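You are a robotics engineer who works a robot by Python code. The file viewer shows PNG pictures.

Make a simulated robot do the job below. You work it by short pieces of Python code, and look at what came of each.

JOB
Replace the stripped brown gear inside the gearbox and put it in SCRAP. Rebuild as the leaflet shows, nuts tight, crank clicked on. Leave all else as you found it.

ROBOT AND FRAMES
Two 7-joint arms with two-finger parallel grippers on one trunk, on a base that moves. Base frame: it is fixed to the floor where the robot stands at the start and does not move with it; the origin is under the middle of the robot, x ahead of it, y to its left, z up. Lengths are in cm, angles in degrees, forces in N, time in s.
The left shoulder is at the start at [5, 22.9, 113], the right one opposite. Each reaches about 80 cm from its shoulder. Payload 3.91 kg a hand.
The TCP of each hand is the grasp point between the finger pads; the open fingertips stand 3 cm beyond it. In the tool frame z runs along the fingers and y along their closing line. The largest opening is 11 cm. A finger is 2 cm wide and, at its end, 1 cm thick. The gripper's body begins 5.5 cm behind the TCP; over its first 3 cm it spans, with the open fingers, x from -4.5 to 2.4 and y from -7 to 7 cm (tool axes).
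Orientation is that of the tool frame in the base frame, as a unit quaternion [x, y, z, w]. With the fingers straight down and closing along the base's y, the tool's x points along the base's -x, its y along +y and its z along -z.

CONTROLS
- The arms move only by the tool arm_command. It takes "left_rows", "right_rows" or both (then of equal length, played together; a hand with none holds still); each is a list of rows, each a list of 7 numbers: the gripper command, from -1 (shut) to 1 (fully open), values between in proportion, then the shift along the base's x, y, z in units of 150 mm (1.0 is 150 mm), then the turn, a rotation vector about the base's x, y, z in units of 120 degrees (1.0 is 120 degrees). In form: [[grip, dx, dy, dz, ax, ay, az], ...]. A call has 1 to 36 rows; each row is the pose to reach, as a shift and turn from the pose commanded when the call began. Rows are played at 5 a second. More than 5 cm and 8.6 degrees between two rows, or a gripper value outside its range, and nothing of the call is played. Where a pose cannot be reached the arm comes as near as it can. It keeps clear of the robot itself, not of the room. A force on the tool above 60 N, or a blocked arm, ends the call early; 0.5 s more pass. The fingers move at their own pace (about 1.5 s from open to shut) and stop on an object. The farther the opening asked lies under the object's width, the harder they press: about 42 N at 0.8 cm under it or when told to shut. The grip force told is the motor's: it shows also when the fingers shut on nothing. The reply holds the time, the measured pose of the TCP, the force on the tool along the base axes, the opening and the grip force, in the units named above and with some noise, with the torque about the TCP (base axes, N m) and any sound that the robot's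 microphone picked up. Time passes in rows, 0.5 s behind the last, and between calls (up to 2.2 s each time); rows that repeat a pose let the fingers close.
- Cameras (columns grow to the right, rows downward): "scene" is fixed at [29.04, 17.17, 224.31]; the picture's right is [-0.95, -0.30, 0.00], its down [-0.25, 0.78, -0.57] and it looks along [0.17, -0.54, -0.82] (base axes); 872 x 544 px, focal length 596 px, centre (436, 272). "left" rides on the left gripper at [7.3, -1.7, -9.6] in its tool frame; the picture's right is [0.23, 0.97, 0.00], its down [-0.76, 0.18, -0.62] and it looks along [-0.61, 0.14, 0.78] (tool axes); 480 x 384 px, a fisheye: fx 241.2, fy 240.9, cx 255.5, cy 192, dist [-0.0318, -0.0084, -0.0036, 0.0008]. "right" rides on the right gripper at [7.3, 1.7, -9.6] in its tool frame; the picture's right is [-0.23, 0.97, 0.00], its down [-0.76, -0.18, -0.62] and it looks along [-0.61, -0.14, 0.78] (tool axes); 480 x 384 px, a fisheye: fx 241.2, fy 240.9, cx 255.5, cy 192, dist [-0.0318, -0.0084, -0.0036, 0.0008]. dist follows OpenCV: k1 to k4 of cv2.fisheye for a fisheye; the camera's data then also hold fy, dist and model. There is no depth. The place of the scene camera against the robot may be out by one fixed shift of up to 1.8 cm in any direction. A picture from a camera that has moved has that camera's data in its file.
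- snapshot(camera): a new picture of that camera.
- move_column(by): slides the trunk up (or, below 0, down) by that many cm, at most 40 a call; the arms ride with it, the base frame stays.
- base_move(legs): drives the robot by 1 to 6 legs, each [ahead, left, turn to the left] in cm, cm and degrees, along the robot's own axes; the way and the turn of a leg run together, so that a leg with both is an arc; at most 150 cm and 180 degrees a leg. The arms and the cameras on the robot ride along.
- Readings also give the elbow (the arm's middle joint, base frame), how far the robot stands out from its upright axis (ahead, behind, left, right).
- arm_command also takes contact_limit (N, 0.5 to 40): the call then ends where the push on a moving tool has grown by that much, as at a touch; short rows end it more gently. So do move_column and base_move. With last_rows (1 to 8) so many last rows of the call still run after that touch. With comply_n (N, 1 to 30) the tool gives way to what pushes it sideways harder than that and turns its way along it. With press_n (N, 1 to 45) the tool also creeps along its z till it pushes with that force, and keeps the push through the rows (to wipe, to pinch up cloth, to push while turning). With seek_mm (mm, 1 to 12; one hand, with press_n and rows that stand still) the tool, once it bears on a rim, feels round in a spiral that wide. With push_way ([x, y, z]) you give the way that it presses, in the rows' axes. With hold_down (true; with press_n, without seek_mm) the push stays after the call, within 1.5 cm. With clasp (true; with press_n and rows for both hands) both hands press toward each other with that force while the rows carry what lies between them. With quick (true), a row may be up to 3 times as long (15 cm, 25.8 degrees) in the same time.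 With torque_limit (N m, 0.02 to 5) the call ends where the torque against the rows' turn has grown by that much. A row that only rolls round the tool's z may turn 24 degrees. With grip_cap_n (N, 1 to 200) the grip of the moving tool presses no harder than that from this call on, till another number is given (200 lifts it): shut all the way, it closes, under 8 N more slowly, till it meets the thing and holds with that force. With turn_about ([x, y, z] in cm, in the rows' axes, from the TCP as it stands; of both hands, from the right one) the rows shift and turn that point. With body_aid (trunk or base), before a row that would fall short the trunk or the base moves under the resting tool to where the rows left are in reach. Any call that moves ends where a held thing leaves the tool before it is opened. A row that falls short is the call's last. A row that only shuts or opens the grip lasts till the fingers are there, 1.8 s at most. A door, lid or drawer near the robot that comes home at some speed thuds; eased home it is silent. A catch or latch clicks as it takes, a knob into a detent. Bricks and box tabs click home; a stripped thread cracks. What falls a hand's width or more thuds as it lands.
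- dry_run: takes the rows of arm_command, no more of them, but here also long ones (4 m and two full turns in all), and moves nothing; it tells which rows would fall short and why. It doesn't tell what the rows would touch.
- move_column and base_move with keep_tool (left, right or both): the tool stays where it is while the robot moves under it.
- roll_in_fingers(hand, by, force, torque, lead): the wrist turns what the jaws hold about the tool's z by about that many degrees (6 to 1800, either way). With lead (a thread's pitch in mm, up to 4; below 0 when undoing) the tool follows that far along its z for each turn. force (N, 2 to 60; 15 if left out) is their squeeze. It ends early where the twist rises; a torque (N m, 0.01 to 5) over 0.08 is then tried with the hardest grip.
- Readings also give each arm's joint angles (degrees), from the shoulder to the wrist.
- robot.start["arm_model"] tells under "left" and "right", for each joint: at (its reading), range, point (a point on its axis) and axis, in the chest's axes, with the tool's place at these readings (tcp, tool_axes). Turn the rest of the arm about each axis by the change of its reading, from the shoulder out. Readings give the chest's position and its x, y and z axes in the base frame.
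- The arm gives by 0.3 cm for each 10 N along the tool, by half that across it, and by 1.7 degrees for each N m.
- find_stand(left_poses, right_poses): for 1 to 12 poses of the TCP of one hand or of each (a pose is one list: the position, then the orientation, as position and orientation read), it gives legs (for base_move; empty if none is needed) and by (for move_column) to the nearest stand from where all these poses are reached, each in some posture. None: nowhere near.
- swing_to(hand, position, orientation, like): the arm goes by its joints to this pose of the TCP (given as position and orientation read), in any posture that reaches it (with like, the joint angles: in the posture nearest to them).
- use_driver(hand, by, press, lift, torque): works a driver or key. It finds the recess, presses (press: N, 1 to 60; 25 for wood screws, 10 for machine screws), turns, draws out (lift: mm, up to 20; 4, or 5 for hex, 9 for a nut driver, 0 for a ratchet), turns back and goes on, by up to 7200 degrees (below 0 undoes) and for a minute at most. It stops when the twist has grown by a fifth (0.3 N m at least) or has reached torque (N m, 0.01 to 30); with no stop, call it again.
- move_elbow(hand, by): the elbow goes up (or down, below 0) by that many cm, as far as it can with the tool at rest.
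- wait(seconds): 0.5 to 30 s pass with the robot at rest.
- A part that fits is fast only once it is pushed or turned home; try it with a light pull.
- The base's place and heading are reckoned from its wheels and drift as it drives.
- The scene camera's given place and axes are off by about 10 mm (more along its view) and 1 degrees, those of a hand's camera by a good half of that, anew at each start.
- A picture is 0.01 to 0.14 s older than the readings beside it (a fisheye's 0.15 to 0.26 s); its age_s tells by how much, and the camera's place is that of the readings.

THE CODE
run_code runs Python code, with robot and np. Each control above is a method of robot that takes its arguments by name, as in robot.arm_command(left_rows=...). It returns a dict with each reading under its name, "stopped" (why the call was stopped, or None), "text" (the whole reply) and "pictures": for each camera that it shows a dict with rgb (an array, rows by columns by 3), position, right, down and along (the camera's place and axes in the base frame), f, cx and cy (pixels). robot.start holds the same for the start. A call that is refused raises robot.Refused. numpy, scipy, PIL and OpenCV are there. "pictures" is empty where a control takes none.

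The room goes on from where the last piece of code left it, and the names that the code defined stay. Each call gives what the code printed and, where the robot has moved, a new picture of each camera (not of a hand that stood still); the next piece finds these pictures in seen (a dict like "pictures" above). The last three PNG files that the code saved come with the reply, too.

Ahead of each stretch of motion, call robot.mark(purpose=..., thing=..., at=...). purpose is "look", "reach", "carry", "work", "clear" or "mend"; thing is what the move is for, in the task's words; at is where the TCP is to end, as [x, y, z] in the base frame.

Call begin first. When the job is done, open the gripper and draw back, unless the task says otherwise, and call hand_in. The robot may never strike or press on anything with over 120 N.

Request:
begin()

```text
The code runs in /workdir/runs/start0.
time_s: 0.0
left_position: [47.87, 4.43, 109.67]
left_orientation: [0.0, 1.0, 0.0, 0.0]
left_wrist_force: [0.6, -0.5, -0.8]
left_torque: [-0.02, 0.02, -0.03]
left_width: 10.98
left_grasp_force: 0.0
left_joint angles: [100.3, 15.9, -75.6, 80.1, -82.8, 108.5, -113.4]
left_elbow: [34.97, 29.6, 119.02]
right_position: [39.03, -28.08, 107.95]
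right_orientation: [0.0, 1.0, 0.001, -0.001]
right_wrist_force: [-0.5, -0.7, -0.3]
right_torque: [0.0, 0.03, 0.0]
right_width: 10.98
right_grasp_force: 0.2
right_joint angles: [-21.4, 133.9, 28.9, 112.8, -52.0, 75.7, -142.6]
right_elbow: [14.98, -44.43, 132.88]
trunk travel left (down, up): [-35.0, 15.3]
robot x, y, heading: [-0.08, 0.04, -0.0]
stands out: [52.4, 29.5, 36.3, 52.1]
chest position: [0.13, -0.1, 113.02]
chest axes: [[1.0, 0.0, 0.0], [0.0, 1.0, 0.0], [0.0, 0.0, 1.0]]
at 0 s; pictures: scene, right, left
```

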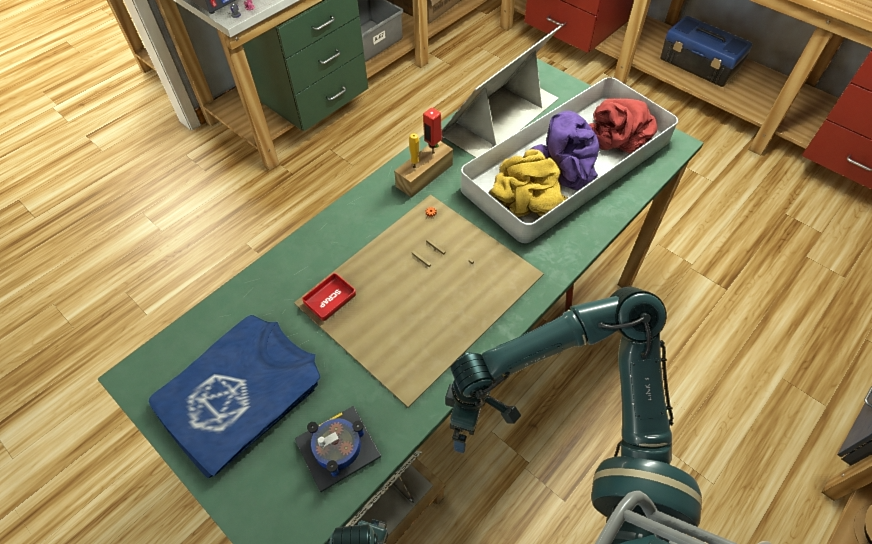

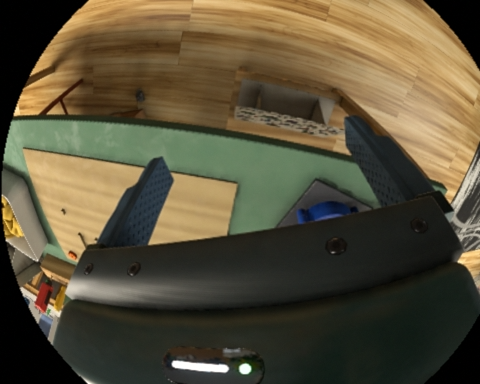

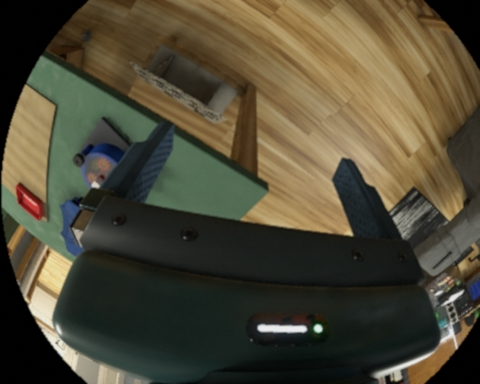

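```python
from PIL import Image
import cv2
s=robot.start
print(s.keys())
for k,v in s['pictures'].items():
    print(k,{a:(b if a!='rgb' else b.shape) for a,b in v.items()})
print(s['arm_model'])
print([m for m in dir(robot) if not m.startswith('_')])
def crop(img,box,scale,name):
    im=Image.fromarray(img).crop(box); im=im.resize((int(im.width*scale),int(im.height*scale)),Image.BICUBIC); im.save(name)
S=s['pictures']['scene']['rgb']
crop(S,(270,385,410,505),7,'a.png')
crop(S,(380,10,580,290),4,'b.png')
crop(S,(280,190,560,420),4,'c.png')
```

```text
dict_keys(['stopped', 'text', 'time_s', 'left_position', 'left_orientation', 'left_wrist_force', 'left_torque', 'left_width', 'left_grasp_force', 'left_joint angles', 'left_elbow', 'right_position', 'right_orientation', 'right_wrist_force', 'right_torque', 'right_width', 'right_grasp_force', 'right_joint angles', 'right_elbow', 'trunk travel left (down, up)', 'robot x, y, heading', 'stands out', 'chest position', 'chest axes', 'pictures', 'arm_model'])
scene {'position': array([ 29.04,  17.17, 224.31]), 'right': array([-0.9532, -0.3024,  0.    ]), 'down': array([-0.249 ,  0.7848, -0.5675]), 'along': array([ 0.1716, -0.5409, -0.8234]), 'f': 596.3, 'cx': 436.0, 'cy': 272.0, 'age_s': 0.064, 'rgb': (544, 872, 3)}
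right {'position': array([ 31.75, -26.32, 117.43]), 'right': array([ 2.287e-01,  9.735e-01, -7.000e-04]), 'down': array([ 0.7623, -0.1786,  0.6221]), 'along': array([ 0.6055, -0.1428, -0.7829]), 'f': 241.2, 'cx': 255.5, 'cy': 192.0, 'fy': 240.9, 'dist': array([-0.0318, -0.0084, -0.0036,  0.0008]), 'model': 'fisheye', 'age_s': 0.203, 'rgb': (384, 480, 3)}
left {'position': array([ 40.57,   2.56, 119.32]), 'right': array([-0.2272,  0.9738, -0.0013]), 'down': array([0.7609, 0.1784, 0.6238]), 'along': array([ 0.6078,  0.1408, -0.7815]), 'f': 241.2, 'cx': 255.5, 'cy': 192.0, 'fy': 240.9, 'dist': array([-0.0318, -0.0084, -0.0036,  0.0008]), 'model': 'fisheye', 'age_s': 0.253, 'rgb': (384, 480, 3)}
{'left': {'at': [100.26, 15.95, -75.55, 80.07, -82.82, 108.55, -113.41], 'range': [[-66.0, 170.0], [-23.0, 147.0], [-147.0, 147.0], [2.0, 144.0], [-164.0, 164.0], [-115.0, 115.0], [-172.0, 172.0]], 'point': [[5.0, 16.46, 0.0], [5.0, 22.9, 0.0], [13.8, 25.45, 1.59], [34.76, 29.55, 5.9], [40.18, 22.07, 9.19], [47.87, 4.32, 15.68], [47.87, 4.32, 10.18]], 'axis': [[0.0, -1.0, 0.0], [-0.1782, 0.0, 0.984], [-0.9461, -0.2747, -0.1713], [0.24, -0.2399, -0.9407], [-0.3772, 0.8698, -0.3181], [0.9175, 0.3978, -0.0002], [0.0002, 0.0001, 1.0]], 'slides': [False, False, False, False, False, False, False], 'tcp': [47.87, 4.32, -3.32], 'tool_axes': [[-1.0, -0.0005, 0.0002], [-0.0005, 1.0, -0.0001], [-0.0002, -0.0001, -1.0]]}, 'right': {'at': [-21.44, 133.86, 28.91, 112.84, -52.01, 75.73, -142.62], 'range': [[-66.0, 170.0], [-23.0, 147.0], [-147.0, 147.0], [2.0, 144.0], [-164.0, 164.0], [-115.0, 115.0], [-172.0, 172.0]], 'point': [[5.0, -16.46, 0.0], [5.0, -22.9, 0.0], [7.36, -29.61, 6.0], [14.74, -44.58, 20.0], [23.33, -40.0, 18.83], [39.04, -28.0, 13.8], [39.03, -27.99, 8.3]], 'axis': [[0.0, -1.0,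 0.0], [-0.9308, 0.0, 0.3656], [0.2533, -0.7211, 0.6449], [-0.2191, 0.6065, 0.7643], [0.77, 0.5886, -0.2463], [-0.6071, 0.7946, 0.0007], [-0.0003, 0.0006, -1.0]], 'slides': [False, False, False, False, False, False, False], 'tcp': [39.03, -27.98, -5.2], 'tool_axes': [[-1.0, 0.0, 0.0003], [0.0, 1.0, 0.0006], [-0.0003, 0.0006, -1.0]]}}
['Refused', 'start']
at 0 s; pictures: a.png, b.png, c.png
```

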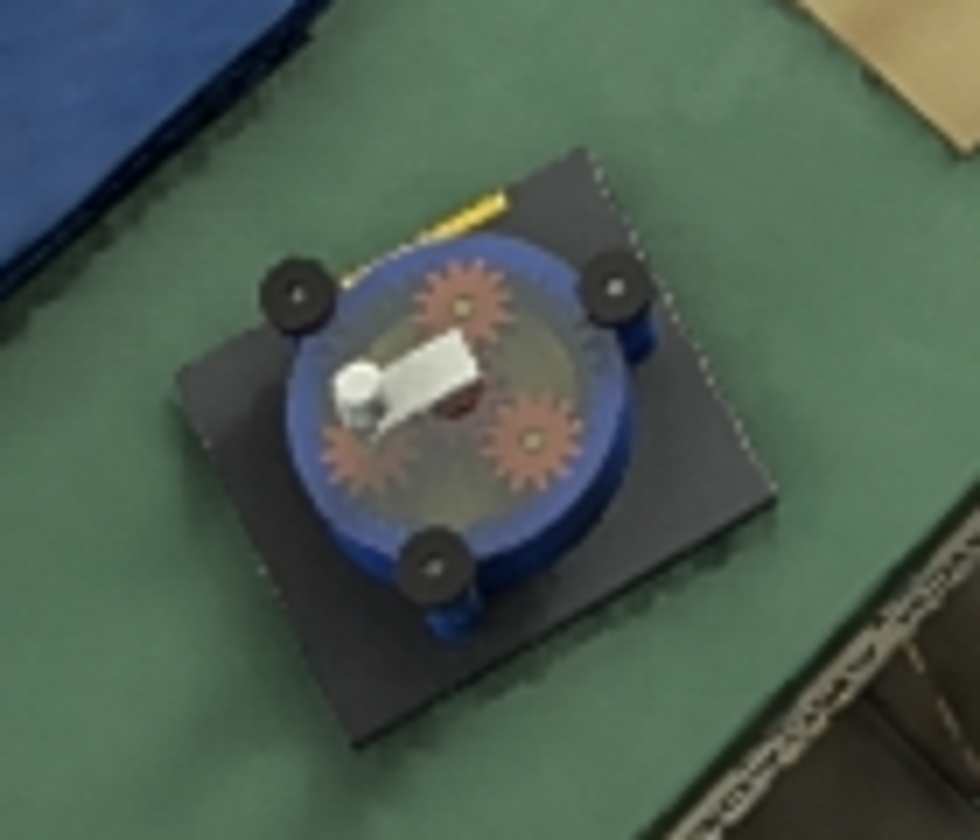

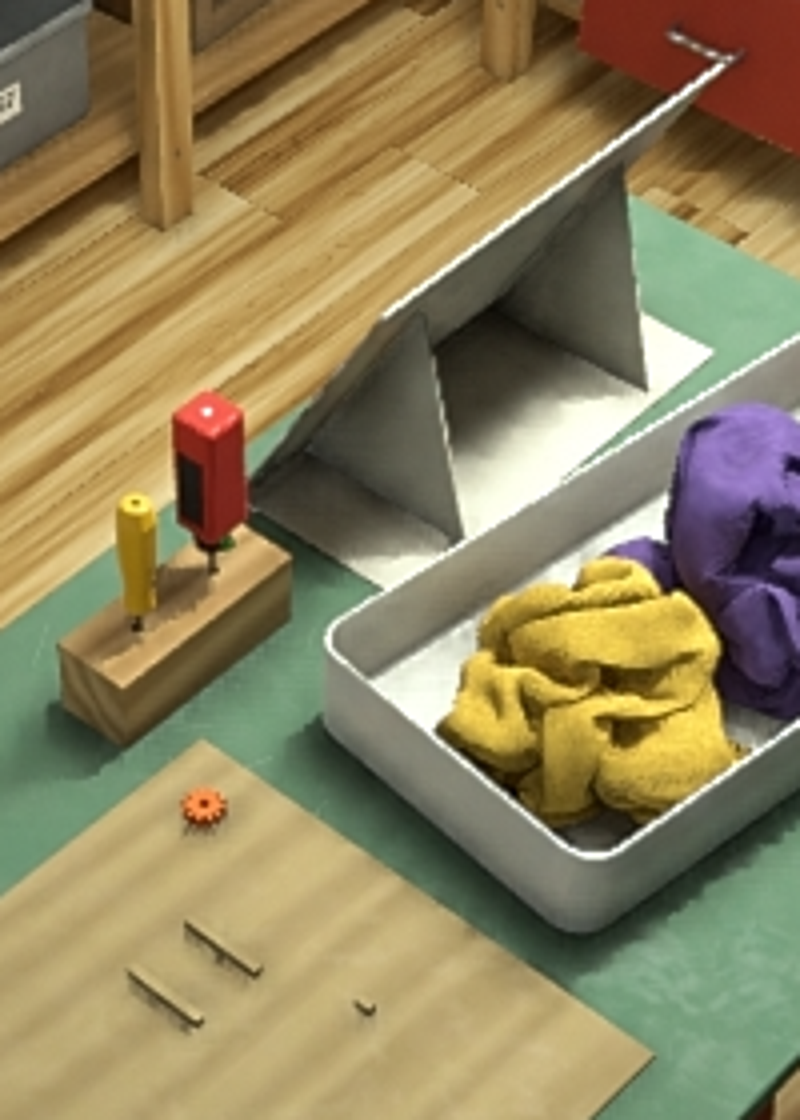

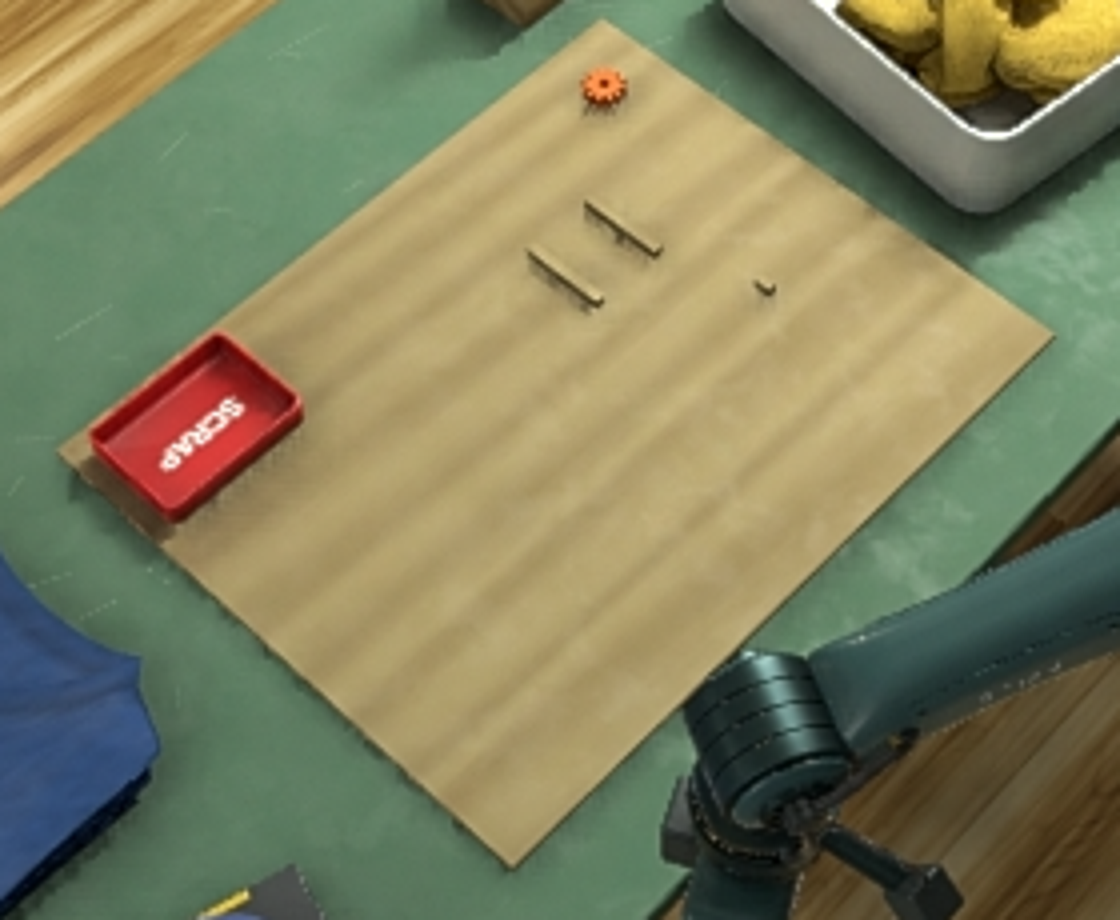

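```python
from scipy.spatial.transform import Rotation as Rot
def ray(cam,u,v):
    if cam.get('model')=='fisheye':
        x=(u-cam['cx'])/cam['f']; y=(v-cam['cy'])/cam['fy']
        td=np.hypot(x,y); k=cam['dist']; t=td
        for _ in range(30):
            f=t*(1+k[0]*t**2+k[1]*t**4+k[2]*t**6+k[3]*t**8)-td
            df=1+3*k[0]*t**2+5*k[1]*t**4+7*k[2]*t**6+9*k[3]*t**8
            t-=f/df
        d=np.array([np.sin(t)*x/max(td,1e-9),np.sin(t)*y/max(td,1e-9),np.cos(t)])
    else:
        d=np.array([(u-cam['cx'])/cam['f'],(v-cam['cy'])/cam['f'],1.])
    w=d[0]*np.array(cam['right'])+d[1]*np.array(cam['down'])+d[2]*np.array(cam['along'])
    return w/np.linalg.norm(w)
def proj(cam,P):
    P=np.asarray(P,float); d=P-np.array(cam['position'])
    x=d@np.array(cam['right']); y=d@np.array(cam['down']); z=d@np.array(cam['along'])
    if cam.get('model')=='fisheye':
        r=np.hypot(x,y); t=np.arctan2(r,z); k=cam['dist']
        td=t*(1+k[0]*t**2+k[1]*t**4+k[2]*t**6+k[3]*t**8)
        r=np.maximum(r,1e-9)
        return np.stack([cam['cx']+cam['f']*td*x/r,cam['cy']+cam['fy']*td*y/r],-1)
    return np.stack([cam['cx']+cam['f']*x/z,cam['cy']+cam['f']*y/z],-1)
def onz(cam,u,v,z):
    d=ray(cam,u,v); p=np.array(cam['position']); return p+d*(z-p[2])/d[2]
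def tri(obs):
    A=np.zeros((3,3)); b=np.zeros(3)
    for cam,u,v in obs:
        d=ray(cam,u,v); M=np.eye(3)-np.outer(d,d); A+=M; b+=M@np.array(cam['position'])
    P=np.linalg.solve(A,b)
    return P,[np.round(proj(c,P)-[u,v],1).tolist() for c,u,v in obs]
np.set_printoptions(precision=2,suppress=True,linewidth=160)
P0=s['pictures']; sc=P0['scene']; rc=P0['right']; lc=P0['left']
print(tri([(sc,408,406),(rc,238,182)]))
print(tri([(sc,543,274),(rc,23,148)]))
print(tri([(sc,543,274),(rc,23,148)]))
print(tri([(sc,408,406),(rc,238,182),(lc,56,104)]))
print(tri([(sc,431,212),(rc,73,255)]))
print(tri([(sc,381,456),(rc,316,179),(lc,103,118)]))
crop(rc['rgb'],(0,0,480,384),2.5,'a.png');crop(lc['rgb'],(0,0,480,384),2.5,'b.png')
crop(sc['rgb'],(0,0,872,544),1.8,'c.png')
```

```text
(array([ 52.21, -33.6 ,  87.5 ]), [[0.1, -1.5], [1.9, -1.2]])
(array([ 30.32, -83.39,  84.25]), [[-4.6, -1.1], [-2.0, -4.4]])
(array([ 30.32, -83.39,  84.25]), [[-4.6, -1.1], [-2.0, -4.4]])
(array([ 53.99, -34.23,  84.63]), [[-5.4, -1.4], [2.0, -2.2], [-2.1, -5.3]])
(array([ 66.61, -93.33,  86.3 ]), [[-3.0, 1.1], [-2.5, -1.1]])
(array([ 55.99, -20.95,  85.12]), [[-5.4, -3.4], [4.1, -2.4], [-1.7, -6.7]])
at 0 s; pictures: a.png, b.png, c.png
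```

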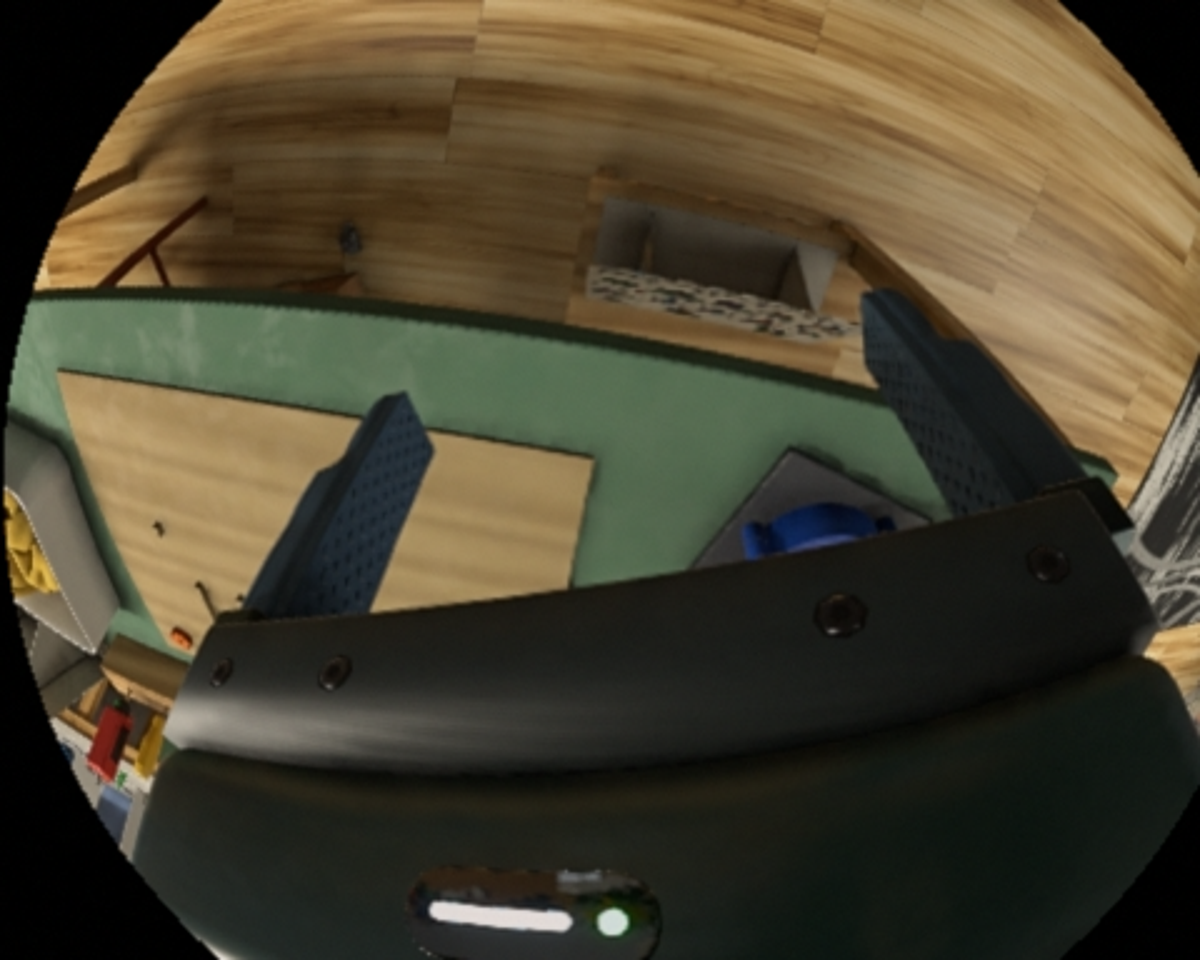

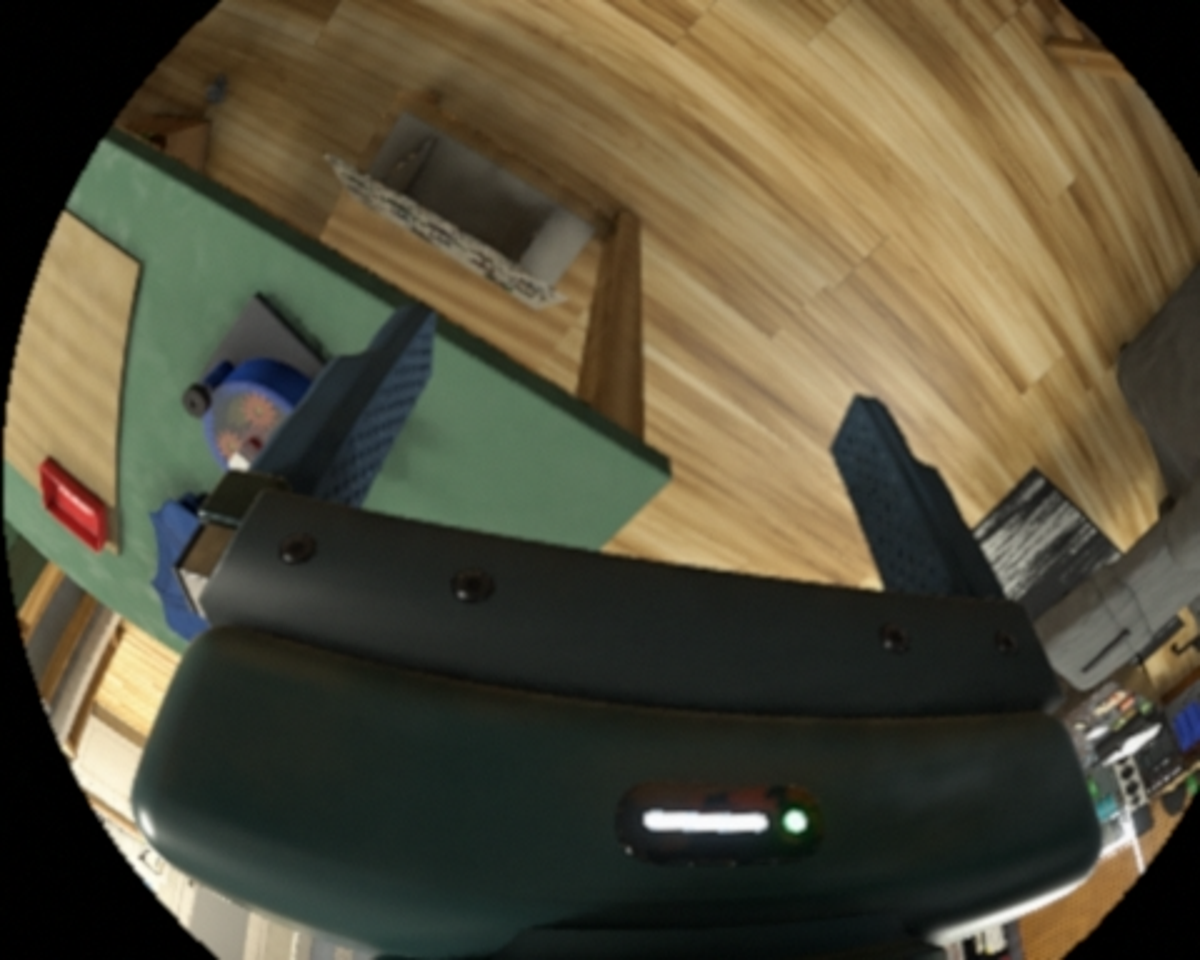

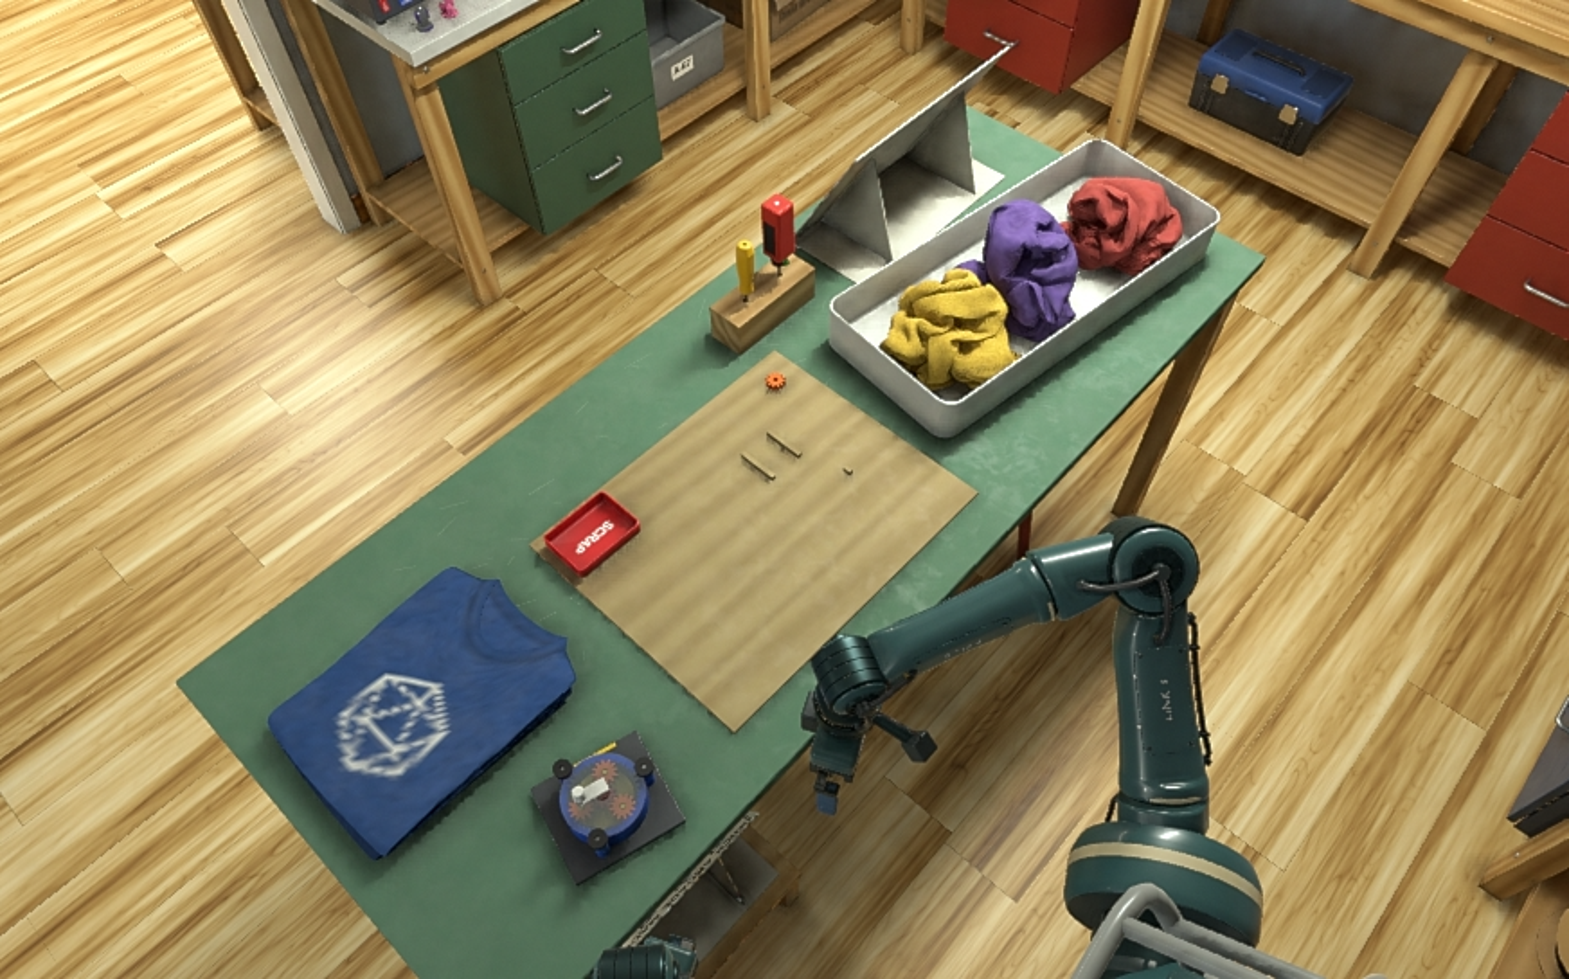

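```python
def topdown(cam,z,xr,yr,ppc,name=None,grid=10):
    # picture: up = +x, left = +y
    xs=np.arange(xr[1],xr[0],-1/ppc); ys=np.arange(yr[1],yr[0],-1/ppc)
    X,Y=np.meshgrid(xs,ys,indexing='ij')
    P=np.stack([X,Y,np.full_like(X,z)],-1)
    uv=proj(cam,P).astype(np.float32)
    im=cv2.remap(cam['rgb'],uv[...,0],uv[...,1],cv2.INTER_CUBIC)
    if grid:
        ov=im.copy()
        for x in np.arange(np.ceil(xr[0]/grid)*grid,xr[1],grid):
            r=int(round((xr[1]-x)*ppc)); cv2.line(ov,(0,r),(im.shape[1],r),(255,255,255),1)
        for y in np.arange(np.ceil(yr[0]/grid)*grid,yr[1],grid):
            c=int(round((yr[1]-y)*ppc)); cv2.line(ov,(c,0),(c,im.shape[0]),(255,255,255),1)
        im=cv2.addWeighted(ov,0.3,im,0.7,0)
        for x in np.arange(np.ceil(xr[0]/grid)*grid,xr[1],grid):
            r=int(round((xr[1]-x)*ppc)); cv2.putText(im,f'{x:g}',(2,r-2),0,0.4,(255,255,0),1)
        for y in np.arange(np.ceil(yr[0]/grid)*grid,yr[1],grid):
            c=int(round((yr[1]-y)*ppc)); cv2.putText(im,f'{y:g}',(c+2,12),0,0.4,(0,255,255),1)
    if name: Image.fromarray(im).save(name)
    return im
topdown(sc,85,(-40,150),(-220,40),5,'a.png')
topdown(sc,0,(-150,280),(-380,80),2.5,'b.png',grid=50);
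```

```text
at 0 s; pictures: a.png, b.png
```

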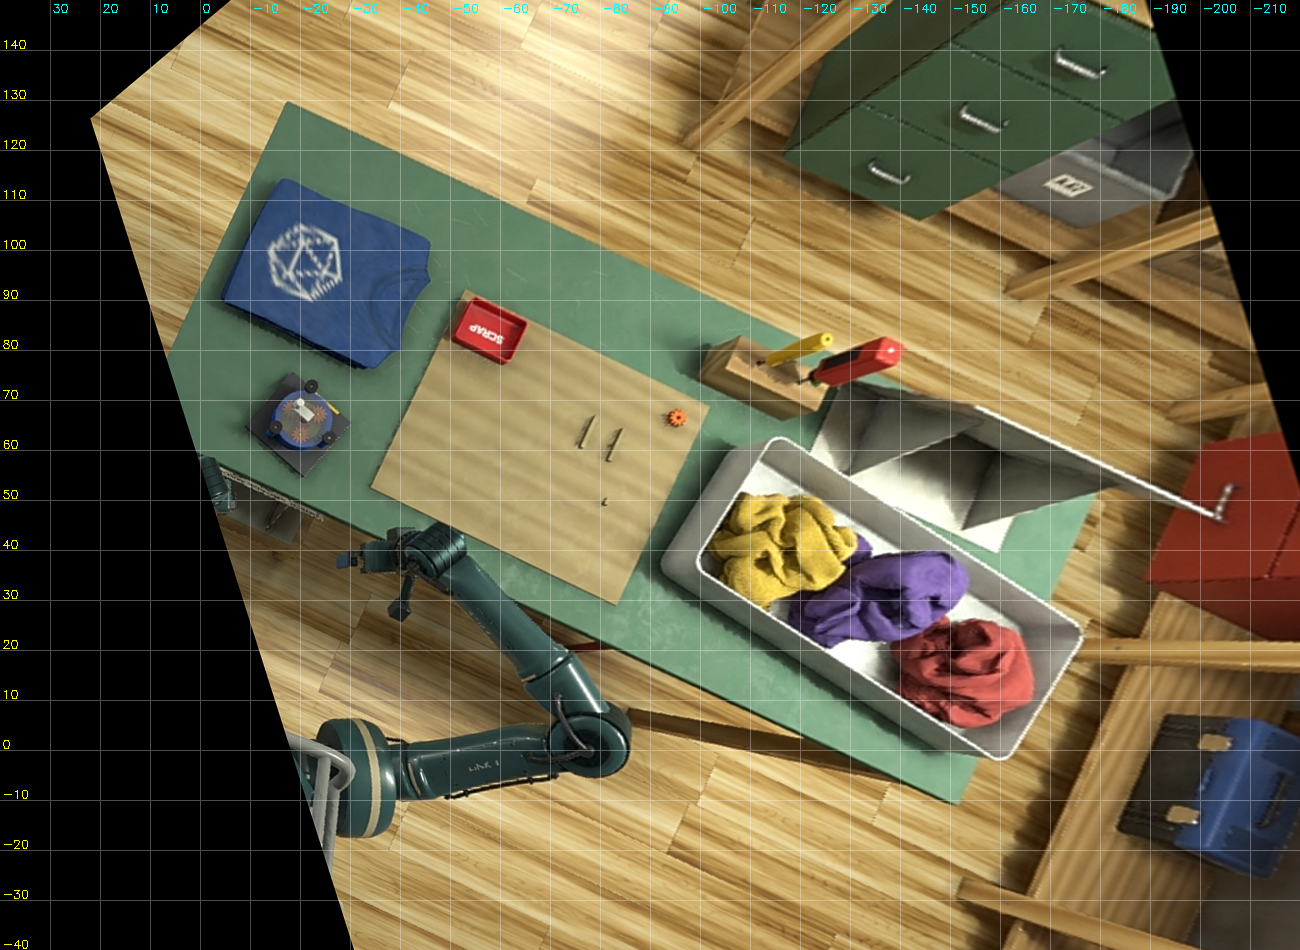

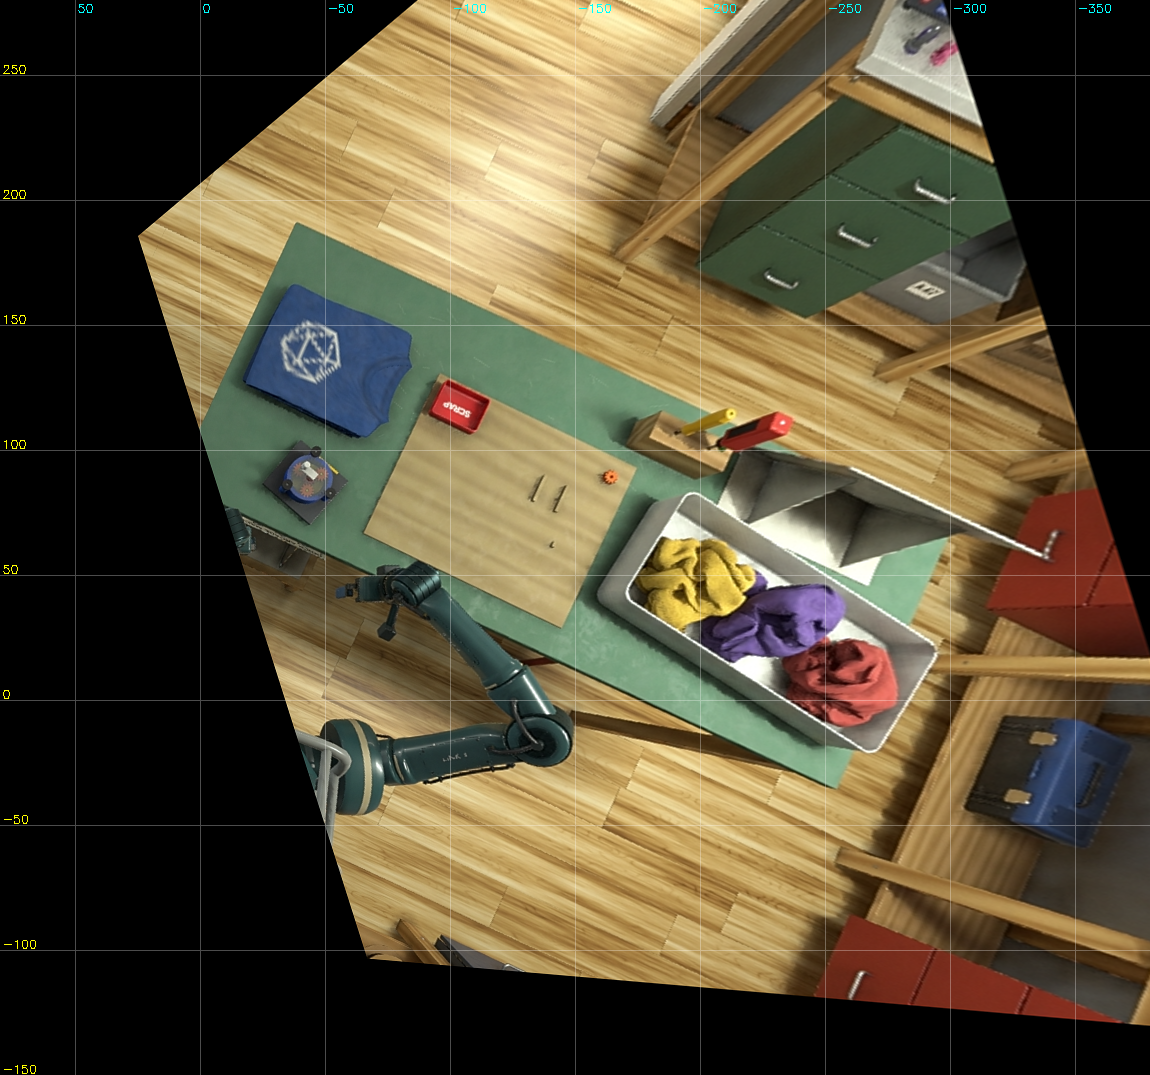

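```python
topdown(lc,0,(-100,250),(-200,250),2.5,'a.png',grid=50)
topdown(rc,0,(-100,250),(-250,200),2.5,'b.png',grid=50)
im=np.rot90(lc['rgb'],2).copy(); crop(im,(0,0,200,384),3,'c.png')
```

```text
at 0 s; pictures: a.png, b.png, c.png
```

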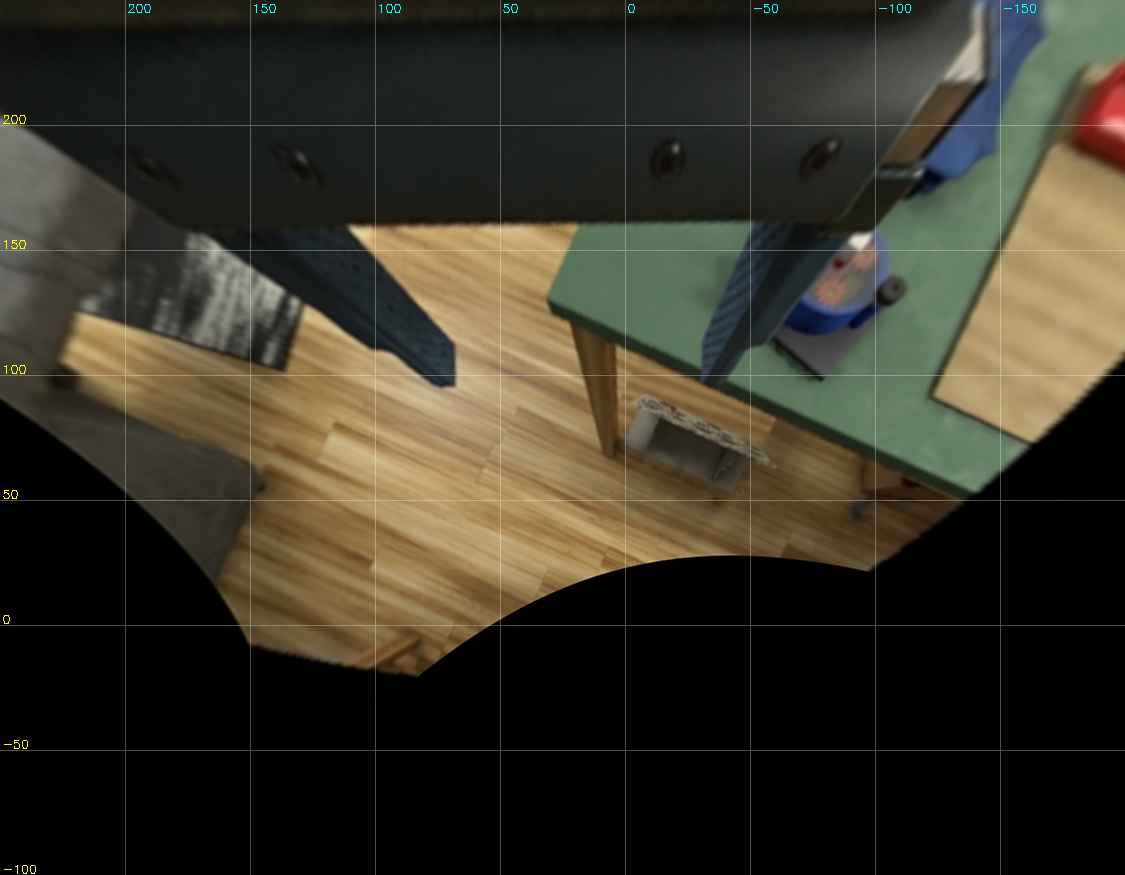

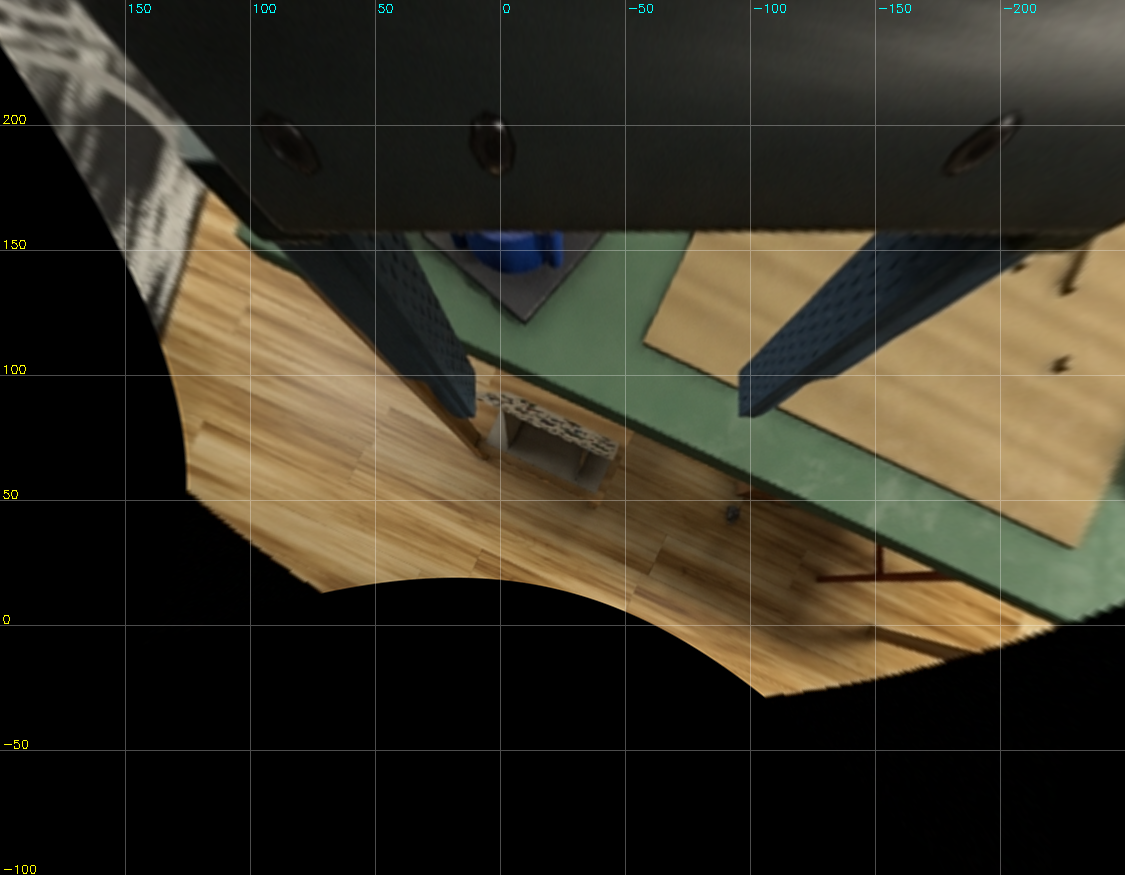

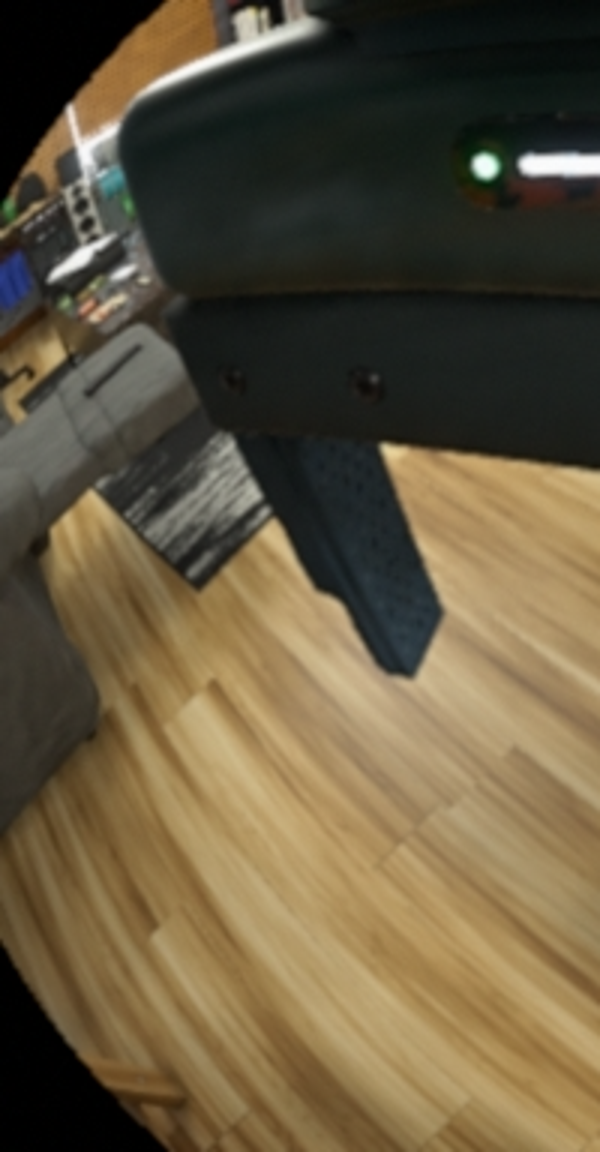

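```python
import pickle
A=np.radians(-25); N_=np.array([np.cos(A),np.sin(A)]); T_=np.array([np.sin(A),-np.cos(A)])
def nt(n,t): return n*N_+t*T_
def tont(p): return np.array([p[0]*N_[0]+p[1]*N_[1],p[0]*T_[0]+p[1]*T_[1]])
st=dict(s)
def upd(r,show=True):
    global st
    st.update({k:v for k,v in r.items() if k!='pictures'})
    if show: print(r['text'])
    return r
def leg(p0,p1):
    th=np.radians(p1[2]-p0[2]); h=np.radians(p0[2])
    d=np.array([[np.cos(h),np.sin(h)],[-np.sin(h),np.cos(h)]])@(np.array(p1[:2])-np.array(p0[:2]))
    if abs(th)>1e-6:
        V=np.array([[np.sin(th),-(1-np.cos(th))],[1-np.cos(th),np.sin(th)]])/th
        d=np.linalg.solve(V,d)
    return [round(float(d[0]),2),round(float(d[1]),2),round(float(np.degrees(th)),2)]
def legs_to(wps):
    p=list(st['robot x, y, heading']); L=[]
    for w in wps:
        w=list(w)
        while w[2]-p[2]>180: w[2]-=360
        while w[2]-p[2]<-180: w[2]+=360
        L.append(leg(p,w)); p=w
    return L
def W(n,t,phi): return [*nt(n,t),phi-25]
L=legs_to([W(15,-36,0)]); print(L,W(15,-36,0))
robot.mark(purpose='look',thing='leaflet',at=[*nt(54,-8),108])
r=upd(robot.base_move(legs=L))
```

```text
[[22.7, 32.13, -25.0]] [np.float64(28.80887422821493), np.float64(26.287806407208905), -25]
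time_s: 3.5
left_position: [73.87, 9.52, 109.68]
left_orientation: [0.219, 0.976, 0.0, 0.0]
left_wrist_force: [-0.6, -0.2, 0.0]
left_torque: [0.03, -0.01, -0.05]
left_width: 10.98
left_grasp_force: 0.0
left_joint angles: [100.3, 15.9, -75.5, 80.1, -82.8, 108.5, -113.4]
left_elbow: [73.1, 38.08, 118.87]
right_position: [52.11, -15.9, 107.7]
right_orientation: [0.219, 0.976, 0.0, 0.001]
right_wrist_force: [0.9, 0.1, -0.4]
right_torque: [0.01, -0.04, 0.0]
right_width: 10.98
right_grasp_force: 0.0
right_joint angles: [-21.4, 133.9, 28.9, 112.8, -52.0, 75.7, -142.6]
right_elbow: [23.4, -20.77, 133.07]
trunk travel left (down, up): [-35.0, 15.3]
robot x, y, heading: [28.57, 26.05, -25.3]
stands out: [52.4, 29.5, 36.2, 52.1]
chest position: [28.76, 26.05, 113.1]
chest axes: [[0.9039, -0.4278, 0.0002], [0.4278, 0.9039, 0.0005], [-0.0004, -0.0003, 1.0]]
at 3 s; pictures: scene, right, left
```

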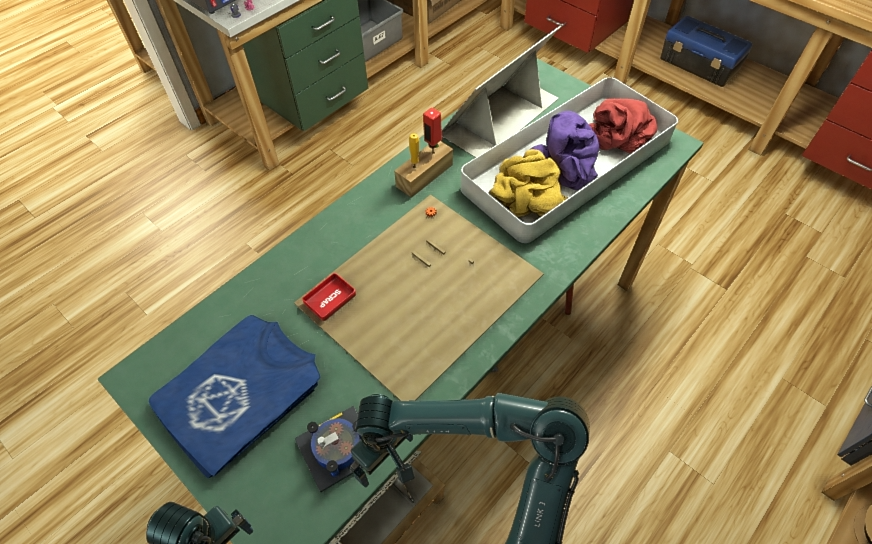

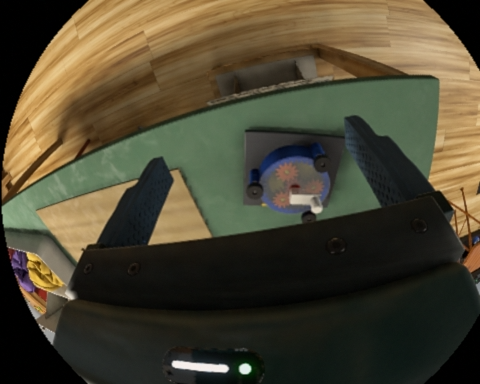

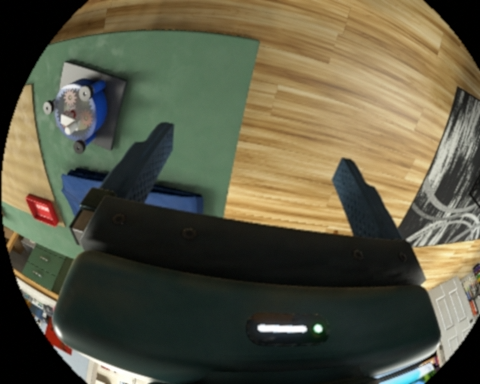

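```python
def snap(c,n=4):
    ps=[robot.snapshot(camera=c) for _ in range(n)]
    ps=[p['pictures'][c] if 'pictures' in p else p for p in ps]
    cam=dict(ps[-1]); cam['rgb']=np.clip(np.mean([p['rgb'].astype(float) for p in ps],0).round(),0,255).astype(np.uint8)
    for k in ['position','right','down','along']: cam[k]=np.mean([p[k] for p in ps],0)
    return cam
def persp(cam,target,fovcm,size=900,name=None,up=(0,0,1)):
    # virtual pinhole view looking at target, spanning fovcm at the target's distance
    p=np.array(cam['position']); a=np.array(target,float)-p; D=np.linalg.norm(a); a/=D
    rr=np.cross(a,up); rr/=np.linalg.norm(rr); dd=np.cross(a,rr)
    f=size*D/fovcm
    u,v=np.meshgrid(np.arange(size)-size/2,np.arange(size)-size/2)
    P=p+a+u[...,None]/f*rr+v[...,None]/f*dd
    uv=proj(cam,P).astype(np.float32)
    im=cv2.remap(cam['rgb'],uv[...,0],uv[...,1],cv2.INTER_CUBIC)
    if name: Image.fromarray(im).save(name)
    return dict(rgb=im,position=p,right=rr,down=dd,along=a,f=f,cx=size/2,cy=size/2)
R1=snap('right'); L1=snap('left'); S1=snap('scene')
persp(R1,[64.5,-19,89],17,1000,'a.png')
persp(L1,[64.5,-19,89],17,800,'b.png')
topdown(L1,0,(0,300),(-100,250),2.5,'c.png',grid=50);
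```

```text
at 3 s; pictures: a.png, b.png, c.png
```

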